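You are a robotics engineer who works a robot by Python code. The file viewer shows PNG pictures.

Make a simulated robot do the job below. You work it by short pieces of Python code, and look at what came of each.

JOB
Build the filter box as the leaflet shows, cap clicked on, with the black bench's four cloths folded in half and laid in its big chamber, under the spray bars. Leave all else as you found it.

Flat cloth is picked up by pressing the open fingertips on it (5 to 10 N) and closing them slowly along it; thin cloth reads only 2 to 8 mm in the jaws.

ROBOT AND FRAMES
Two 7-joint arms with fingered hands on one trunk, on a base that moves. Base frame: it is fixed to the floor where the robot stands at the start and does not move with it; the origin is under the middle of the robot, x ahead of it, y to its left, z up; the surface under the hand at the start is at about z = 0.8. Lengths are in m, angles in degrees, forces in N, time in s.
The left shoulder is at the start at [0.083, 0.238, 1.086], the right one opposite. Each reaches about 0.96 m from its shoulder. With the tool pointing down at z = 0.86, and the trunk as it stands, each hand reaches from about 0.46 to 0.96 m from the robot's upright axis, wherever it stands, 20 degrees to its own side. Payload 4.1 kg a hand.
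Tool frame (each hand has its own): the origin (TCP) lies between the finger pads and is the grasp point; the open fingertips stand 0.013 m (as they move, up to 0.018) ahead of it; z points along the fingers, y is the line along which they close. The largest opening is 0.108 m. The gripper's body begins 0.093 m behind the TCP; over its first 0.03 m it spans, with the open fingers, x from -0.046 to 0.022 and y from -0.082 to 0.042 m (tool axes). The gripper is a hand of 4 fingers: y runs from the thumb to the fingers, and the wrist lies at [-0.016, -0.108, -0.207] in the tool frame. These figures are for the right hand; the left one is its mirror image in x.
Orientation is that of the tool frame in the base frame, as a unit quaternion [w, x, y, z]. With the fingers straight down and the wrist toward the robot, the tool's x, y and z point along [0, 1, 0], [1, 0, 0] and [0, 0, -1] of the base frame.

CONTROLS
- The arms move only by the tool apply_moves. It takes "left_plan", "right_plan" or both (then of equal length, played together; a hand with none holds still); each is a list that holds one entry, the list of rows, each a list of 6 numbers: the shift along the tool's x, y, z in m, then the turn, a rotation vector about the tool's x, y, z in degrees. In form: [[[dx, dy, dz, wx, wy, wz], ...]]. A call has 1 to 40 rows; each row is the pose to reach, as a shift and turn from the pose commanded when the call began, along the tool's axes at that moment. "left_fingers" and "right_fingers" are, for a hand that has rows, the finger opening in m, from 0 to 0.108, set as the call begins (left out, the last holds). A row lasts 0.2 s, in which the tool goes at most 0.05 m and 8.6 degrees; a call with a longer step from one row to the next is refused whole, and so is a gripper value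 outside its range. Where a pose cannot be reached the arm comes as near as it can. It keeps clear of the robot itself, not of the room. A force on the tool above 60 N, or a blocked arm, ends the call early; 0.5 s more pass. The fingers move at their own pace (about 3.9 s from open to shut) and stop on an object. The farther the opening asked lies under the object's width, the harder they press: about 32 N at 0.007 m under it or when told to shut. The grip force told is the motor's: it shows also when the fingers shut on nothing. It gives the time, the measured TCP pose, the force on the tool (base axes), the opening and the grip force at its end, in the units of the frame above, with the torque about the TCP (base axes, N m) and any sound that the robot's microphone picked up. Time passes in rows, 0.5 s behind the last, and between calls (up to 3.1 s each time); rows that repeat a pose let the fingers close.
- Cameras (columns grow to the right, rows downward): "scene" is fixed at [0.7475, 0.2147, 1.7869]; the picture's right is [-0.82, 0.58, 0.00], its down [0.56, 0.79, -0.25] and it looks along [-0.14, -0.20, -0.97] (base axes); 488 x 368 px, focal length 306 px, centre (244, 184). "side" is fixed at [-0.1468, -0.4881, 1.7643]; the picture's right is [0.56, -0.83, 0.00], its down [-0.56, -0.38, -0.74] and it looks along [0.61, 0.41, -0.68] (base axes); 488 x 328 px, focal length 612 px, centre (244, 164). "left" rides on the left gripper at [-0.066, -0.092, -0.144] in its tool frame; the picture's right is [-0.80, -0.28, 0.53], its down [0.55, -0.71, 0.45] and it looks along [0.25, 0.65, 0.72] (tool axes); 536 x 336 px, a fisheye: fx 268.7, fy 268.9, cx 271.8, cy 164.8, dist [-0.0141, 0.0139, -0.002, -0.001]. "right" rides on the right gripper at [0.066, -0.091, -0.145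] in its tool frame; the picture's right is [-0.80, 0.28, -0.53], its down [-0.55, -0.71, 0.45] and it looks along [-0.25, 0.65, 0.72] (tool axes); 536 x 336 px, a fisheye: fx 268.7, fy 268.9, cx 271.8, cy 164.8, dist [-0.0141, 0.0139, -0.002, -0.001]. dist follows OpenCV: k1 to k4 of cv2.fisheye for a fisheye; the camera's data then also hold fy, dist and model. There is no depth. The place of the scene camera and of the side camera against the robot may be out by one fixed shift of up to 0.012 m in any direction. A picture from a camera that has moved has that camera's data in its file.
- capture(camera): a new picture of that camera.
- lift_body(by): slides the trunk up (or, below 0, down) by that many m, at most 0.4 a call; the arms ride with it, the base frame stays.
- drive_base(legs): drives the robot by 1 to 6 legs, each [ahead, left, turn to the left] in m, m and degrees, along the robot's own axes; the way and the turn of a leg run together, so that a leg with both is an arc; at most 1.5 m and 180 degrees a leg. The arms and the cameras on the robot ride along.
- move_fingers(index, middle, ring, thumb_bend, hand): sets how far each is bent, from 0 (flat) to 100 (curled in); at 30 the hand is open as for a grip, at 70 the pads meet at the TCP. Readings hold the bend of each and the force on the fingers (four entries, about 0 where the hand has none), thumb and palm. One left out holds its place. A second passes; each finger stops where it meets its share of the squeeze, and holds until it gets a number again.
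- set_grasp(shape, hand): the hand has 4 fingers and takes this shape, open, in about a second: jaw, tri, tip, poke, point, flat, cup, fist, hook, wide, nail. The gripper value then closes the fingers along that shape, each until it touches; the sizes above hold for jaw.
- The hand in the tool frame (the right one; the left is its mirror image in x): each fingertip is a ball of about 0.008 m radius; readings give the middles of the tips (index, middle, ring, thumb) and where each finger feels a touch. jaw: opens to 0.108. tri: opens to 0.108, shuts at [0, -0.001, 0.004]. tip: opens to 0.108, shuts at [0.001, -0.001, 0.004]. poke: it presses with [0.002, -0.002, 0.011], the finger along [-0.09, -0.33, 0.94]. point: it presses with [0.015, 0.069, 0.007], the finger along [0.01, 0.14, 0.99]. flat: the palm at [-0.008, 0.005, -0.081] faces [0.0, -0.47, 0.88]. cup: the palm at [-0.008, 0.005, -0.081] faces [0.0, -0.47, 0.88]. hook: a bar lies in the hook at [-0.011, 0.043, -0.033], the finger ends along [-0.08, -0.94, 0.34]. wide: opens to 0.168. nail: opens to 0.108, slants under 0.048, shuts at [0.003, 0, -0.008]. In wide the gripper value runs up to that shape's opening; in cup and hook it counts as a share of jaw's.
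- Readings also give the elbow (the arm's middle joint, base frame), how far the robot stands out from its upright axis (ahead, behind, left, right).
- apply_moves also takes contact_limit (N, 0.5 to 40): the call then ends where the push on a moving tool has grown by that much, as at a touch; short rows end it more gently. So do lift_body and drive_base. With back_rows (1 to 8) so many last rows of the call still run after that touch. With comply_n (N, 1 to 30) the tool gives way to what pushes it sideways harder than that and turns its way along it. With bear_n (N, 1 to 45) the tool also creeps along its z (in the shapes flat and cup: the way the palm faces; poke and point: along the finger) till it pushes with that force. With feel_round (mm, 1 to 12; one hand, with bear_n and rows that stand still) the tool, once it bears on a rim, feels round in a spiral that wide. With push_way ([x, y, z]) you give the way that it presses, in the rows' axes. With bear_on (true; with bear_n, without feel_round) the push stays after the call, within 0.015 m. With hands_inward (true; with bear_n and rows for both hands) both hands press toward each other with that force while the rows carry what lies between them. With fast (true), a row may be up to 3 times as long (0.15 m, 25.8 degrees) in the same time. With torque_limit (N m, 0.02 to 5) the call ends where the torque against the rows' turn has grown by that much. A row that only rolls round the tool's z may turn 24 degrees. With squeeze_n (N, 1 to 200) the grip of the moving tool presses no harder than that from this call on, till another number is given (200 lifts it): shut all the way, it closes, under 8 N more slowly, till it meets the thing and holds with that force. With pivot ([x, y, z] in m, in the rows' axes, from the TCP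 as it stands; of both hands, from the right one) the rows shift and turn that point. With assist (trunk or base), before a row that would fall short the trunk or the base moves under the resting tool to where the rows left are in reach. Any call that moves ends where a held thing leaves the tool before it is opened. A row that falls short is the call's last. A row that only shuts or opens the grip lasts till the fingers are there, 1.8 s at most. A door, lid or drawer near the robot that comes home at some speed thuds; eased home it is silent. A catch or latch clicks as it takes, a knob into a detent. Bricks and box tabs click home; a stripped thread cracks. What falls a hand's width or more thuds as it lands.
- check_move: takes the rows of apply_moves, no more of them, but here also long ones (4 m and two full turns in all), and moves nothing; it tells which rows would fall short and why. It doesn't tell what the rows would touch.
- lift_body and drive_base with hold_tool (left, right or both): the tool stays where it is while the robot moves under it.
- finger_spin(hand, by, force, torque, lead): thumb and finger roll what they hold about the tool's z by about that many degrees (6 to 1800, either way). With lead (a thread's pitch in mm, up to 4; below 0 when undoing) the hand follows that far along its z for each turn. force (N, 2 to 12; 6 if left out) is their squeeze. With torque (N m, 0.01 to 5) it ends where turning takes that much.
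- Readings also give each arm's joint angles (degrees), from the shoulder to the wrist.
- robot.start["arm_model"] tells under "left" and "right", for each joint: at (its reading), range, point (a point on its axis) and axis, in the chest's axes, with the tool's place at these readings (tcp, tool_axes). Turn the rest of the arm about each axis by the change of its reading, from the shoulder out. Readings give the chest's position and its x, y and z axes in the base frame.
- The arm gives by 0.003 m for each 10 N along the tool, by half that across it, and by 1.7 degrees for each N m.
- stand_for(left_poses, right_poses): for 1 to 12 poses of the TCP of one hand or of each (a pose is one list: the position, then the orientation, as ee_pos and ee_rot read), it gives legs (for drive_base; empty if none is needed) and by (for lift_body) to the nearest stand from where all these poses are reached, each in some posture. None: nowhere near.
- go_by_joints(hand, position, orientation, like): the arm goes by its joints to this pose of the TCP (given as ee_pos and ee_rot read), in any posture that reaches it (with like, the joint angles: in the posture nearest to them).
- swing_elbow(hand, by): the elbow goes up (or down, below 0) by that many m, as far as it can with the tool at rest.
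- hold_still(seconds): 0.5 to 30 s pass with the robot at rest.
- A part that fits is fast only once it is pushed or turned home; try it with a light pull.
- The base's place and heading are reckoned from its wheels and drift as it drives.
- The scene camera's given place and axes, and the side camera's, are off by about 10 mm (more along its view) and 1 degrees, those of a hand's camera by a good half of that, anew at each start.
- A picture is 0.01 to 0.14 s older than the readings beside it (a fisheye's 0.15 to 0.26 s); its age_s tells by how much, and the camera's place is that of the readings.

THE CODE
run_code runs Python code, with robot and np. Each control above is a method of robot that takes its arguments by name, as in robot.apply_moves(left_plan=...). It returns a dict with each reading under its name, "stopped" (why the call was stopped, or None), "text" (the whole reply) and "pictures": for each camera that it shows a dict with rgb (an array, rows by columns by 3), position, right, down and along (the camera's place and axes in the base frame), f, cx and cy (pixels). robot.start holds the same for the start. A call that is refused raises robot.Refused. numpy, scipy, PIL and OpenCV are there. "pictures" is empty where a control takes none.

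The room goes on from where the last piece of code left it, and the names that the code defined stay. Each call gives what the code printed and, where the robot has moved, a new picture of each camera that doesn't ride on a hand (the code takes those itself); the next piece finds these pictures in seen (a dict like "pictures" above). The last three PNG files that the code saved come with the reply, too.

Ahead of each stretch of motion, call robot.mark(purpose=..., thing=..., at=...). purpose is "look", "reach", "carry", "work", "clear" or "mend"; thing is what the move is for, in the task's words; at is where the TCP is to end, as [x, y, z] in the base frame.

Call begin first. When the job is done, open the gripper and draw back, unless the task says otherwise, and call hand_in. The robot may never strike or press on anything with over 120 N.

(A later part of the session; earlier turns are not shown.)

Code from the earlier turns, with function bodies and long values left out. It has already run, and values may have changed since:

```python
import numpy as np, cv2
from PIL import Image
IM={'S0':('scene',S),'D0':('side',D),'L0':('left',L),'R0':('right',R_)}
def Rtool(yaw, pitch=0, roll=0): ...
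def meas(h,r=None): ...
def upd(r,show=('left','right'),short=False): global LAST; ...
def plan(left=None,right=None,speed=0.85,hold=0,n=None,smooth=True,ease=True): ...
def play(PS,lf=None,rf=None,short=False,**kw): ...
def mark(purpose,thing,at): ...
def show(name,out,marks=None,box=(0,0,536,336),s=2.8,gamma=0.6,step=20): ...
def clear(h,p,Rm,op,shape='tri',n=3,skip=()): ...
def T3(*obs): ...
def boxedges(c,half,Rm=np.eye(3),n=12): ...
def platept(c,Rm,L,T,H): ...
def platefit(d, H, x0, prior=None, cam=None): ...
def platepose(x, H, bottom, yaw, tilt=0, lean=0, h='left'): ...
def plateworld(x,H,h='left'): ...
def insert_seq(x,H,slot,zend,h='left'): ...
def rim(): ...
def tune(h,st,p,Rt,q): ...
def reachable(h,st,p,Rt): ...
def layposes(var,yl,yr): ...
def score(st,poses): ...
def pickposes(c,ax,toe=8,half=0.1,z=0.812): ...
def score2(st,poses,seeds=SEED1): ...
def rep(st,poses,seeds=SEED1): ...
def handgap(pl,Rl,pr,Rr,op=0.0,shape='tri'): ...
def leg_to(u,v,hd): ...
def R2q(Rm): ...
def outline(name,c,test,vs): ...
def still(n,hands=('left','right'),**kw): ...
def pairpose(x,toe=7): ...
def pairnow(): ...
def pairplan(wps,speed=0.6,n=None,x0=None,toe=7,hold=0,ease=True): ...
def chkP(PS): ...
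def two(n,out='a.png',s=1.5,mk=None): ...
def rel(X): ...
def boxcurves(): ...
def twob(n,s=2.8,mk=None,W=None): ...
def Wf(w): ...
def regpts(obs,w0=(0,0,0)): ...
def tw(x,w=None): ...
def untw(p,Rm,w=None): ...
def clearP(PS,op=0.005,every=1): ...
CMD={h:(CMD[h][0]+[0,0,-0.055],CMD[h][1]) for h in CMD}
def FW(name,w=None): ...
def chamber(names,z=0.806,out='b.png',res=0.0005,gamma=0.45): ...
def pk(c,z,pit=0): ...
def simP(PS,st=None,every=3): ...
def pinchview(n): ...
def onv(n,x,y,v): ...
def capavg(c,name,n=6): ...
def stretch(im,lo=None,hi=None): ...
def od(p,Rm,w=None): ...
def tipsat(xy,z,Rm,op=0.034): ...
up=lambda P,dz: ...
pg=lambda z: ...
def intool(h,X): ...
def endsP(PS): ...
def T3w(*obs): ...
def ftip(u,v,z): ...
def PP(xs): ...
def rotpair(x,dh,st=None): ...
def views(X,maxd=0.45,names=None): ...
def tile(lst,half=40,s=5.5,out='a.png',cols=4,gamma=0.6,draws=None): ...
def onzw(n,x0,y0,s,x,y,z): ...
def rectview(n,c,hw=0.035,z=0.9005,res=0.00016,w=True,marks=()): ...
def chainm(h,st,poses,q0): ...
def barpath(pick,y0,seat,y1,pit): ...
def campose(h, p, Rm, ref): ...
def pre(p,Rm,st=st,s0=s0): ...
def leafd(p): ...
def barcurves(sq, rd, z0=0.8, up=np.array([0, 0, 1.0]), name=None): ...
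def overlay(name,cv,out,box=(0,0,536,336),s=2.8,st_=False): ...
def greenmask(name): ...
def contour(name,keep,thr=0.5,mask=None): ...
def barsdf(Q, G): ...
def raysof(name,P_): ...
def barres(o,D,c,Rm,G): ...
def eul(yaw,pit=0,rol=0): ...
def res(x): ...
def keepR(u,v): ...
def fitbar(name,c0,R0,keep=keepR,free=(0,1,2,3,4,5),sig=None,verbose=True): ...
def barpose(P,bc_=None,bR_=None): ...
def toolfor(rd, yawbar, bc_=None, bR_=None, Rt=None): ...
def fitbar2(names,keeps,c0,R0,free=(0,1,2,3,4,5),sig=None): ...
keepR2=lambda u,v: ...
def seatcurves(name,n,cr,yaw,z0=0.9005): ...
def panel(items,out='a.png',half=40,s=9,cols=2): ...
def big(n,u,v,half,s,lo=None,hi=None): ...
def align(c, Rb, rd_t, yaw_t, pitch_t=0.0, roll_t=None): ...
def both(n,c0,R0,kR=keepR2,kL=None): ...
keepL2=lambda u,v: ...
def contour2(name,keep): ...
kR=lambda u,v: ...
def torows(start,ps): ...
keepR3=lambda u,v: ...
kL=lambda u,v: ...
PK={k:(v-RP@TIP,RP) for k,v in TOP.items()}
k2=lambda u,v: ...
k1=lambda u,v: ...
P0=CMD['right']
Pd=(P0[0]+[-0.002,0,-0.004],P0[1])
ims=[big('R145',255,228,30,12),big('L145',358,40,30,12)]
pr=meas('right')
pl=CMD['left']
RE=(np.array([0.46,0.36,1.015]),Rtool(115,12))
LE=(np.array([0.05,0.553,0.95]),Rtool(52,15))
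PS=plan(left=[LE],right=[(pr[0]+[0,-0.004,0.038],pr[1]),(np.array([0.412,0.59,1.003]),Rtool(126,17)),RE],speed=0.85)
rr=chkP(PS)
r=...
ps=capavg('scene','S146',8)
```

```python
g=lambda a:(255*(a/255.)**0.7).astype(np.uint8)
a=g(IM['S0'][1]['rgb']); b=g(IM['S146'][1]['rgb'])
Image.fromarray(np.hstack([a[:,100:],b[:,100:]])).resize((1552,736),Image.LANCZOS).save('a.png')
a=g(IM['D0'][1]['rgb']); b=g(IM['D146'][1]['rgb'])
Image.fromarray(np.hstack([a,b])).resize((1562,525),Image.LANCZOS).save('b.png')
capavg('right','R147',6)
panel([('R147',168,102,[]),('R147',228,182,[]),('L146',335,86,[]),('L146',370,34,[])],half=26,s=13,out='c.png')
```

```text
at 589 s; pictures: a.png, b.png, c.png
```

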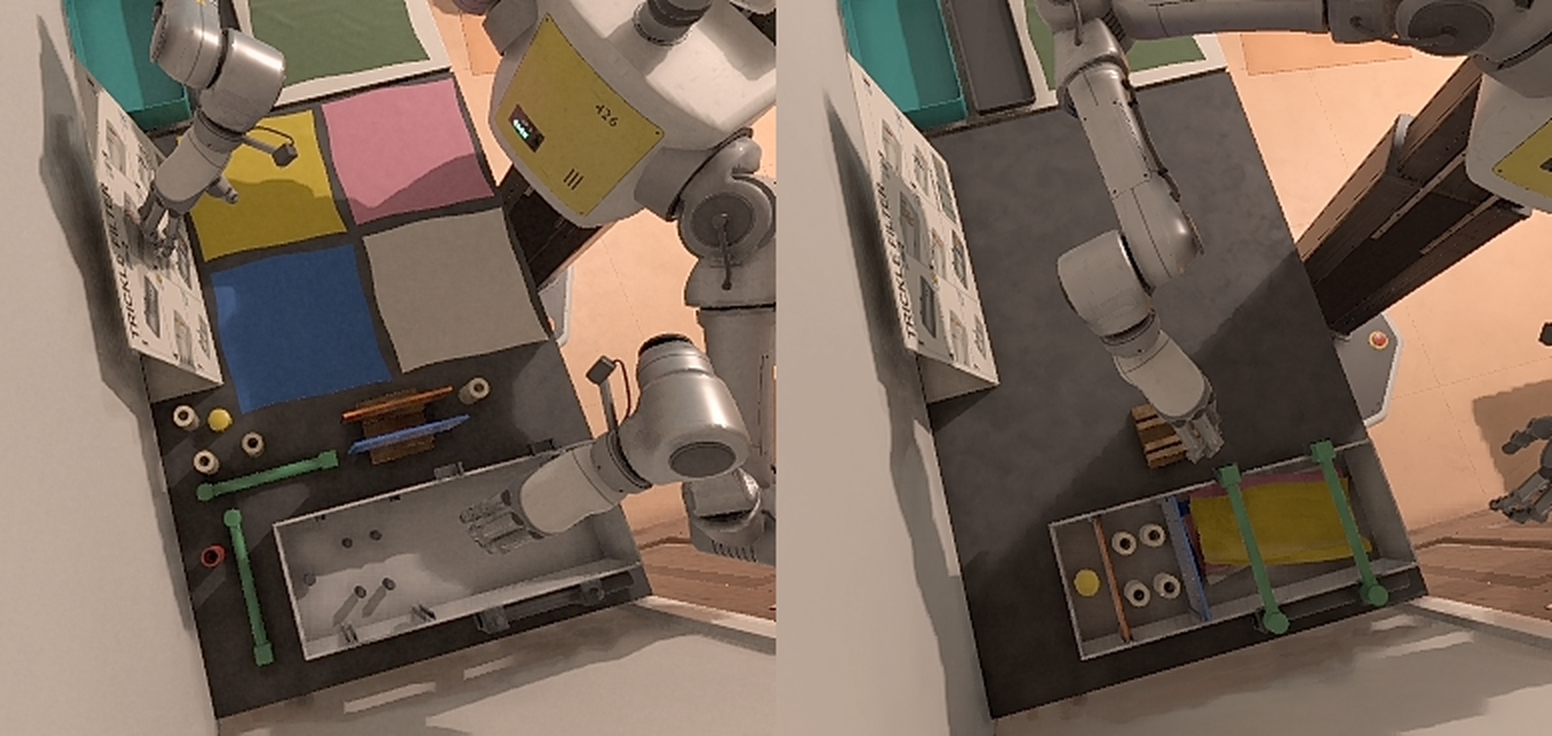

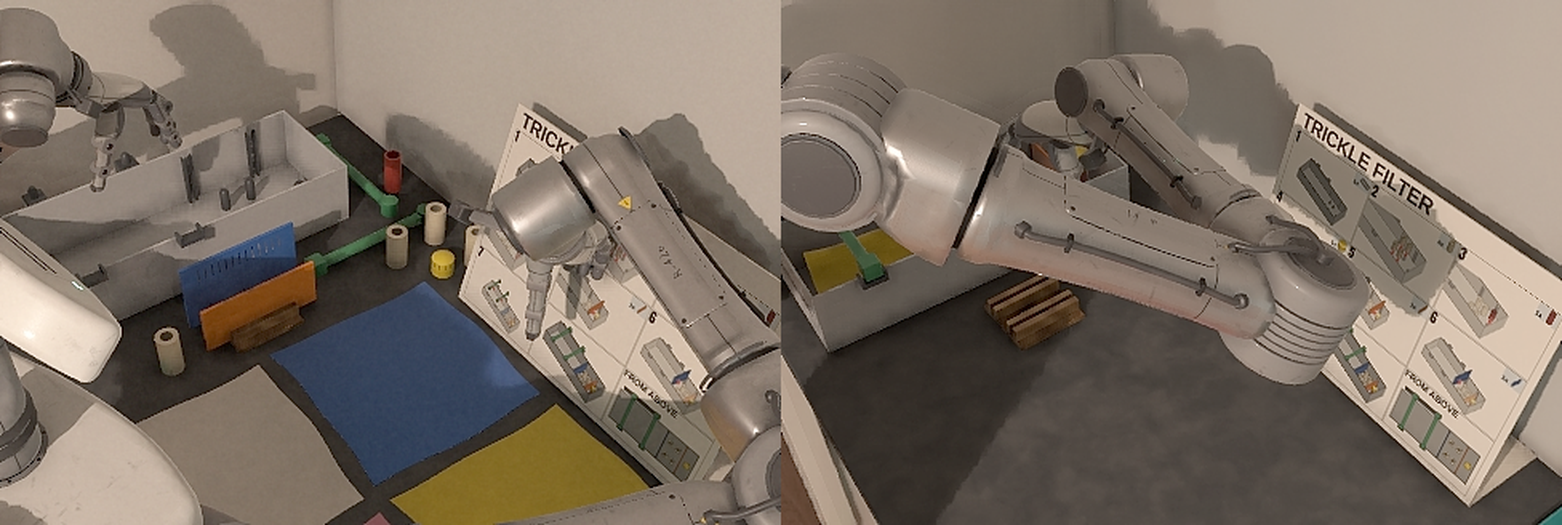

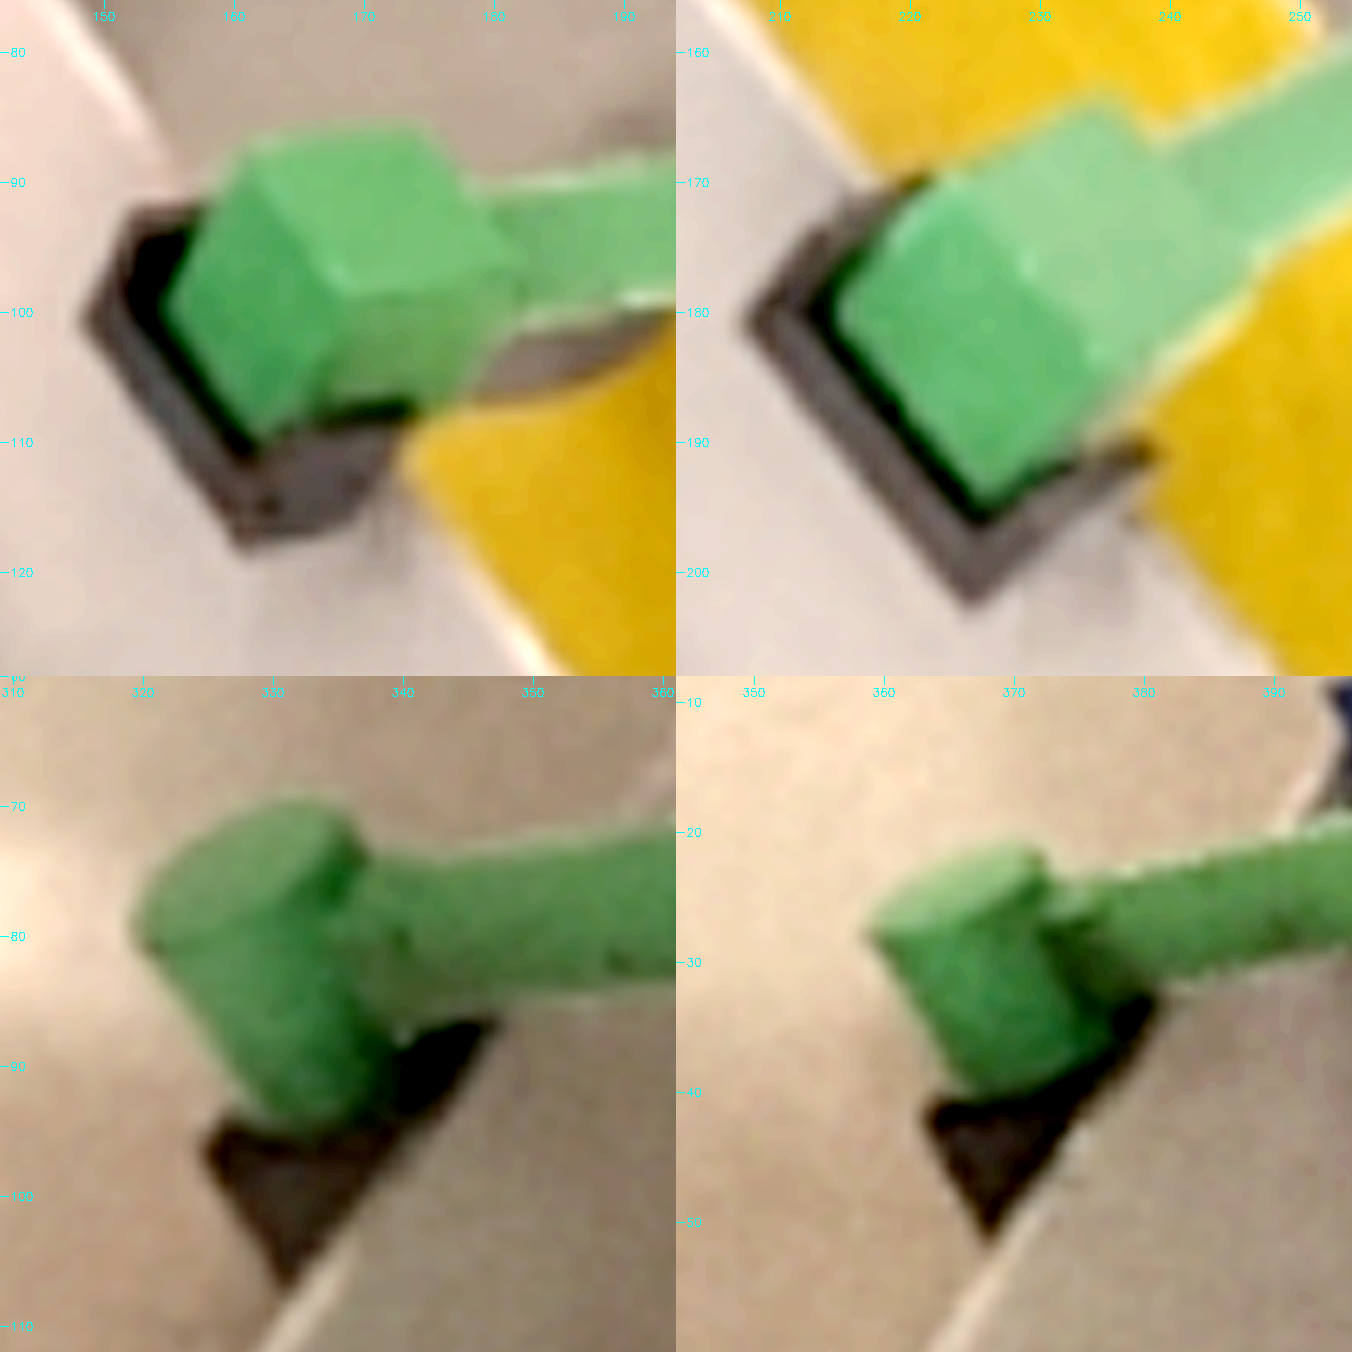

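Request:
hand_in()

```text
Handed in.
```

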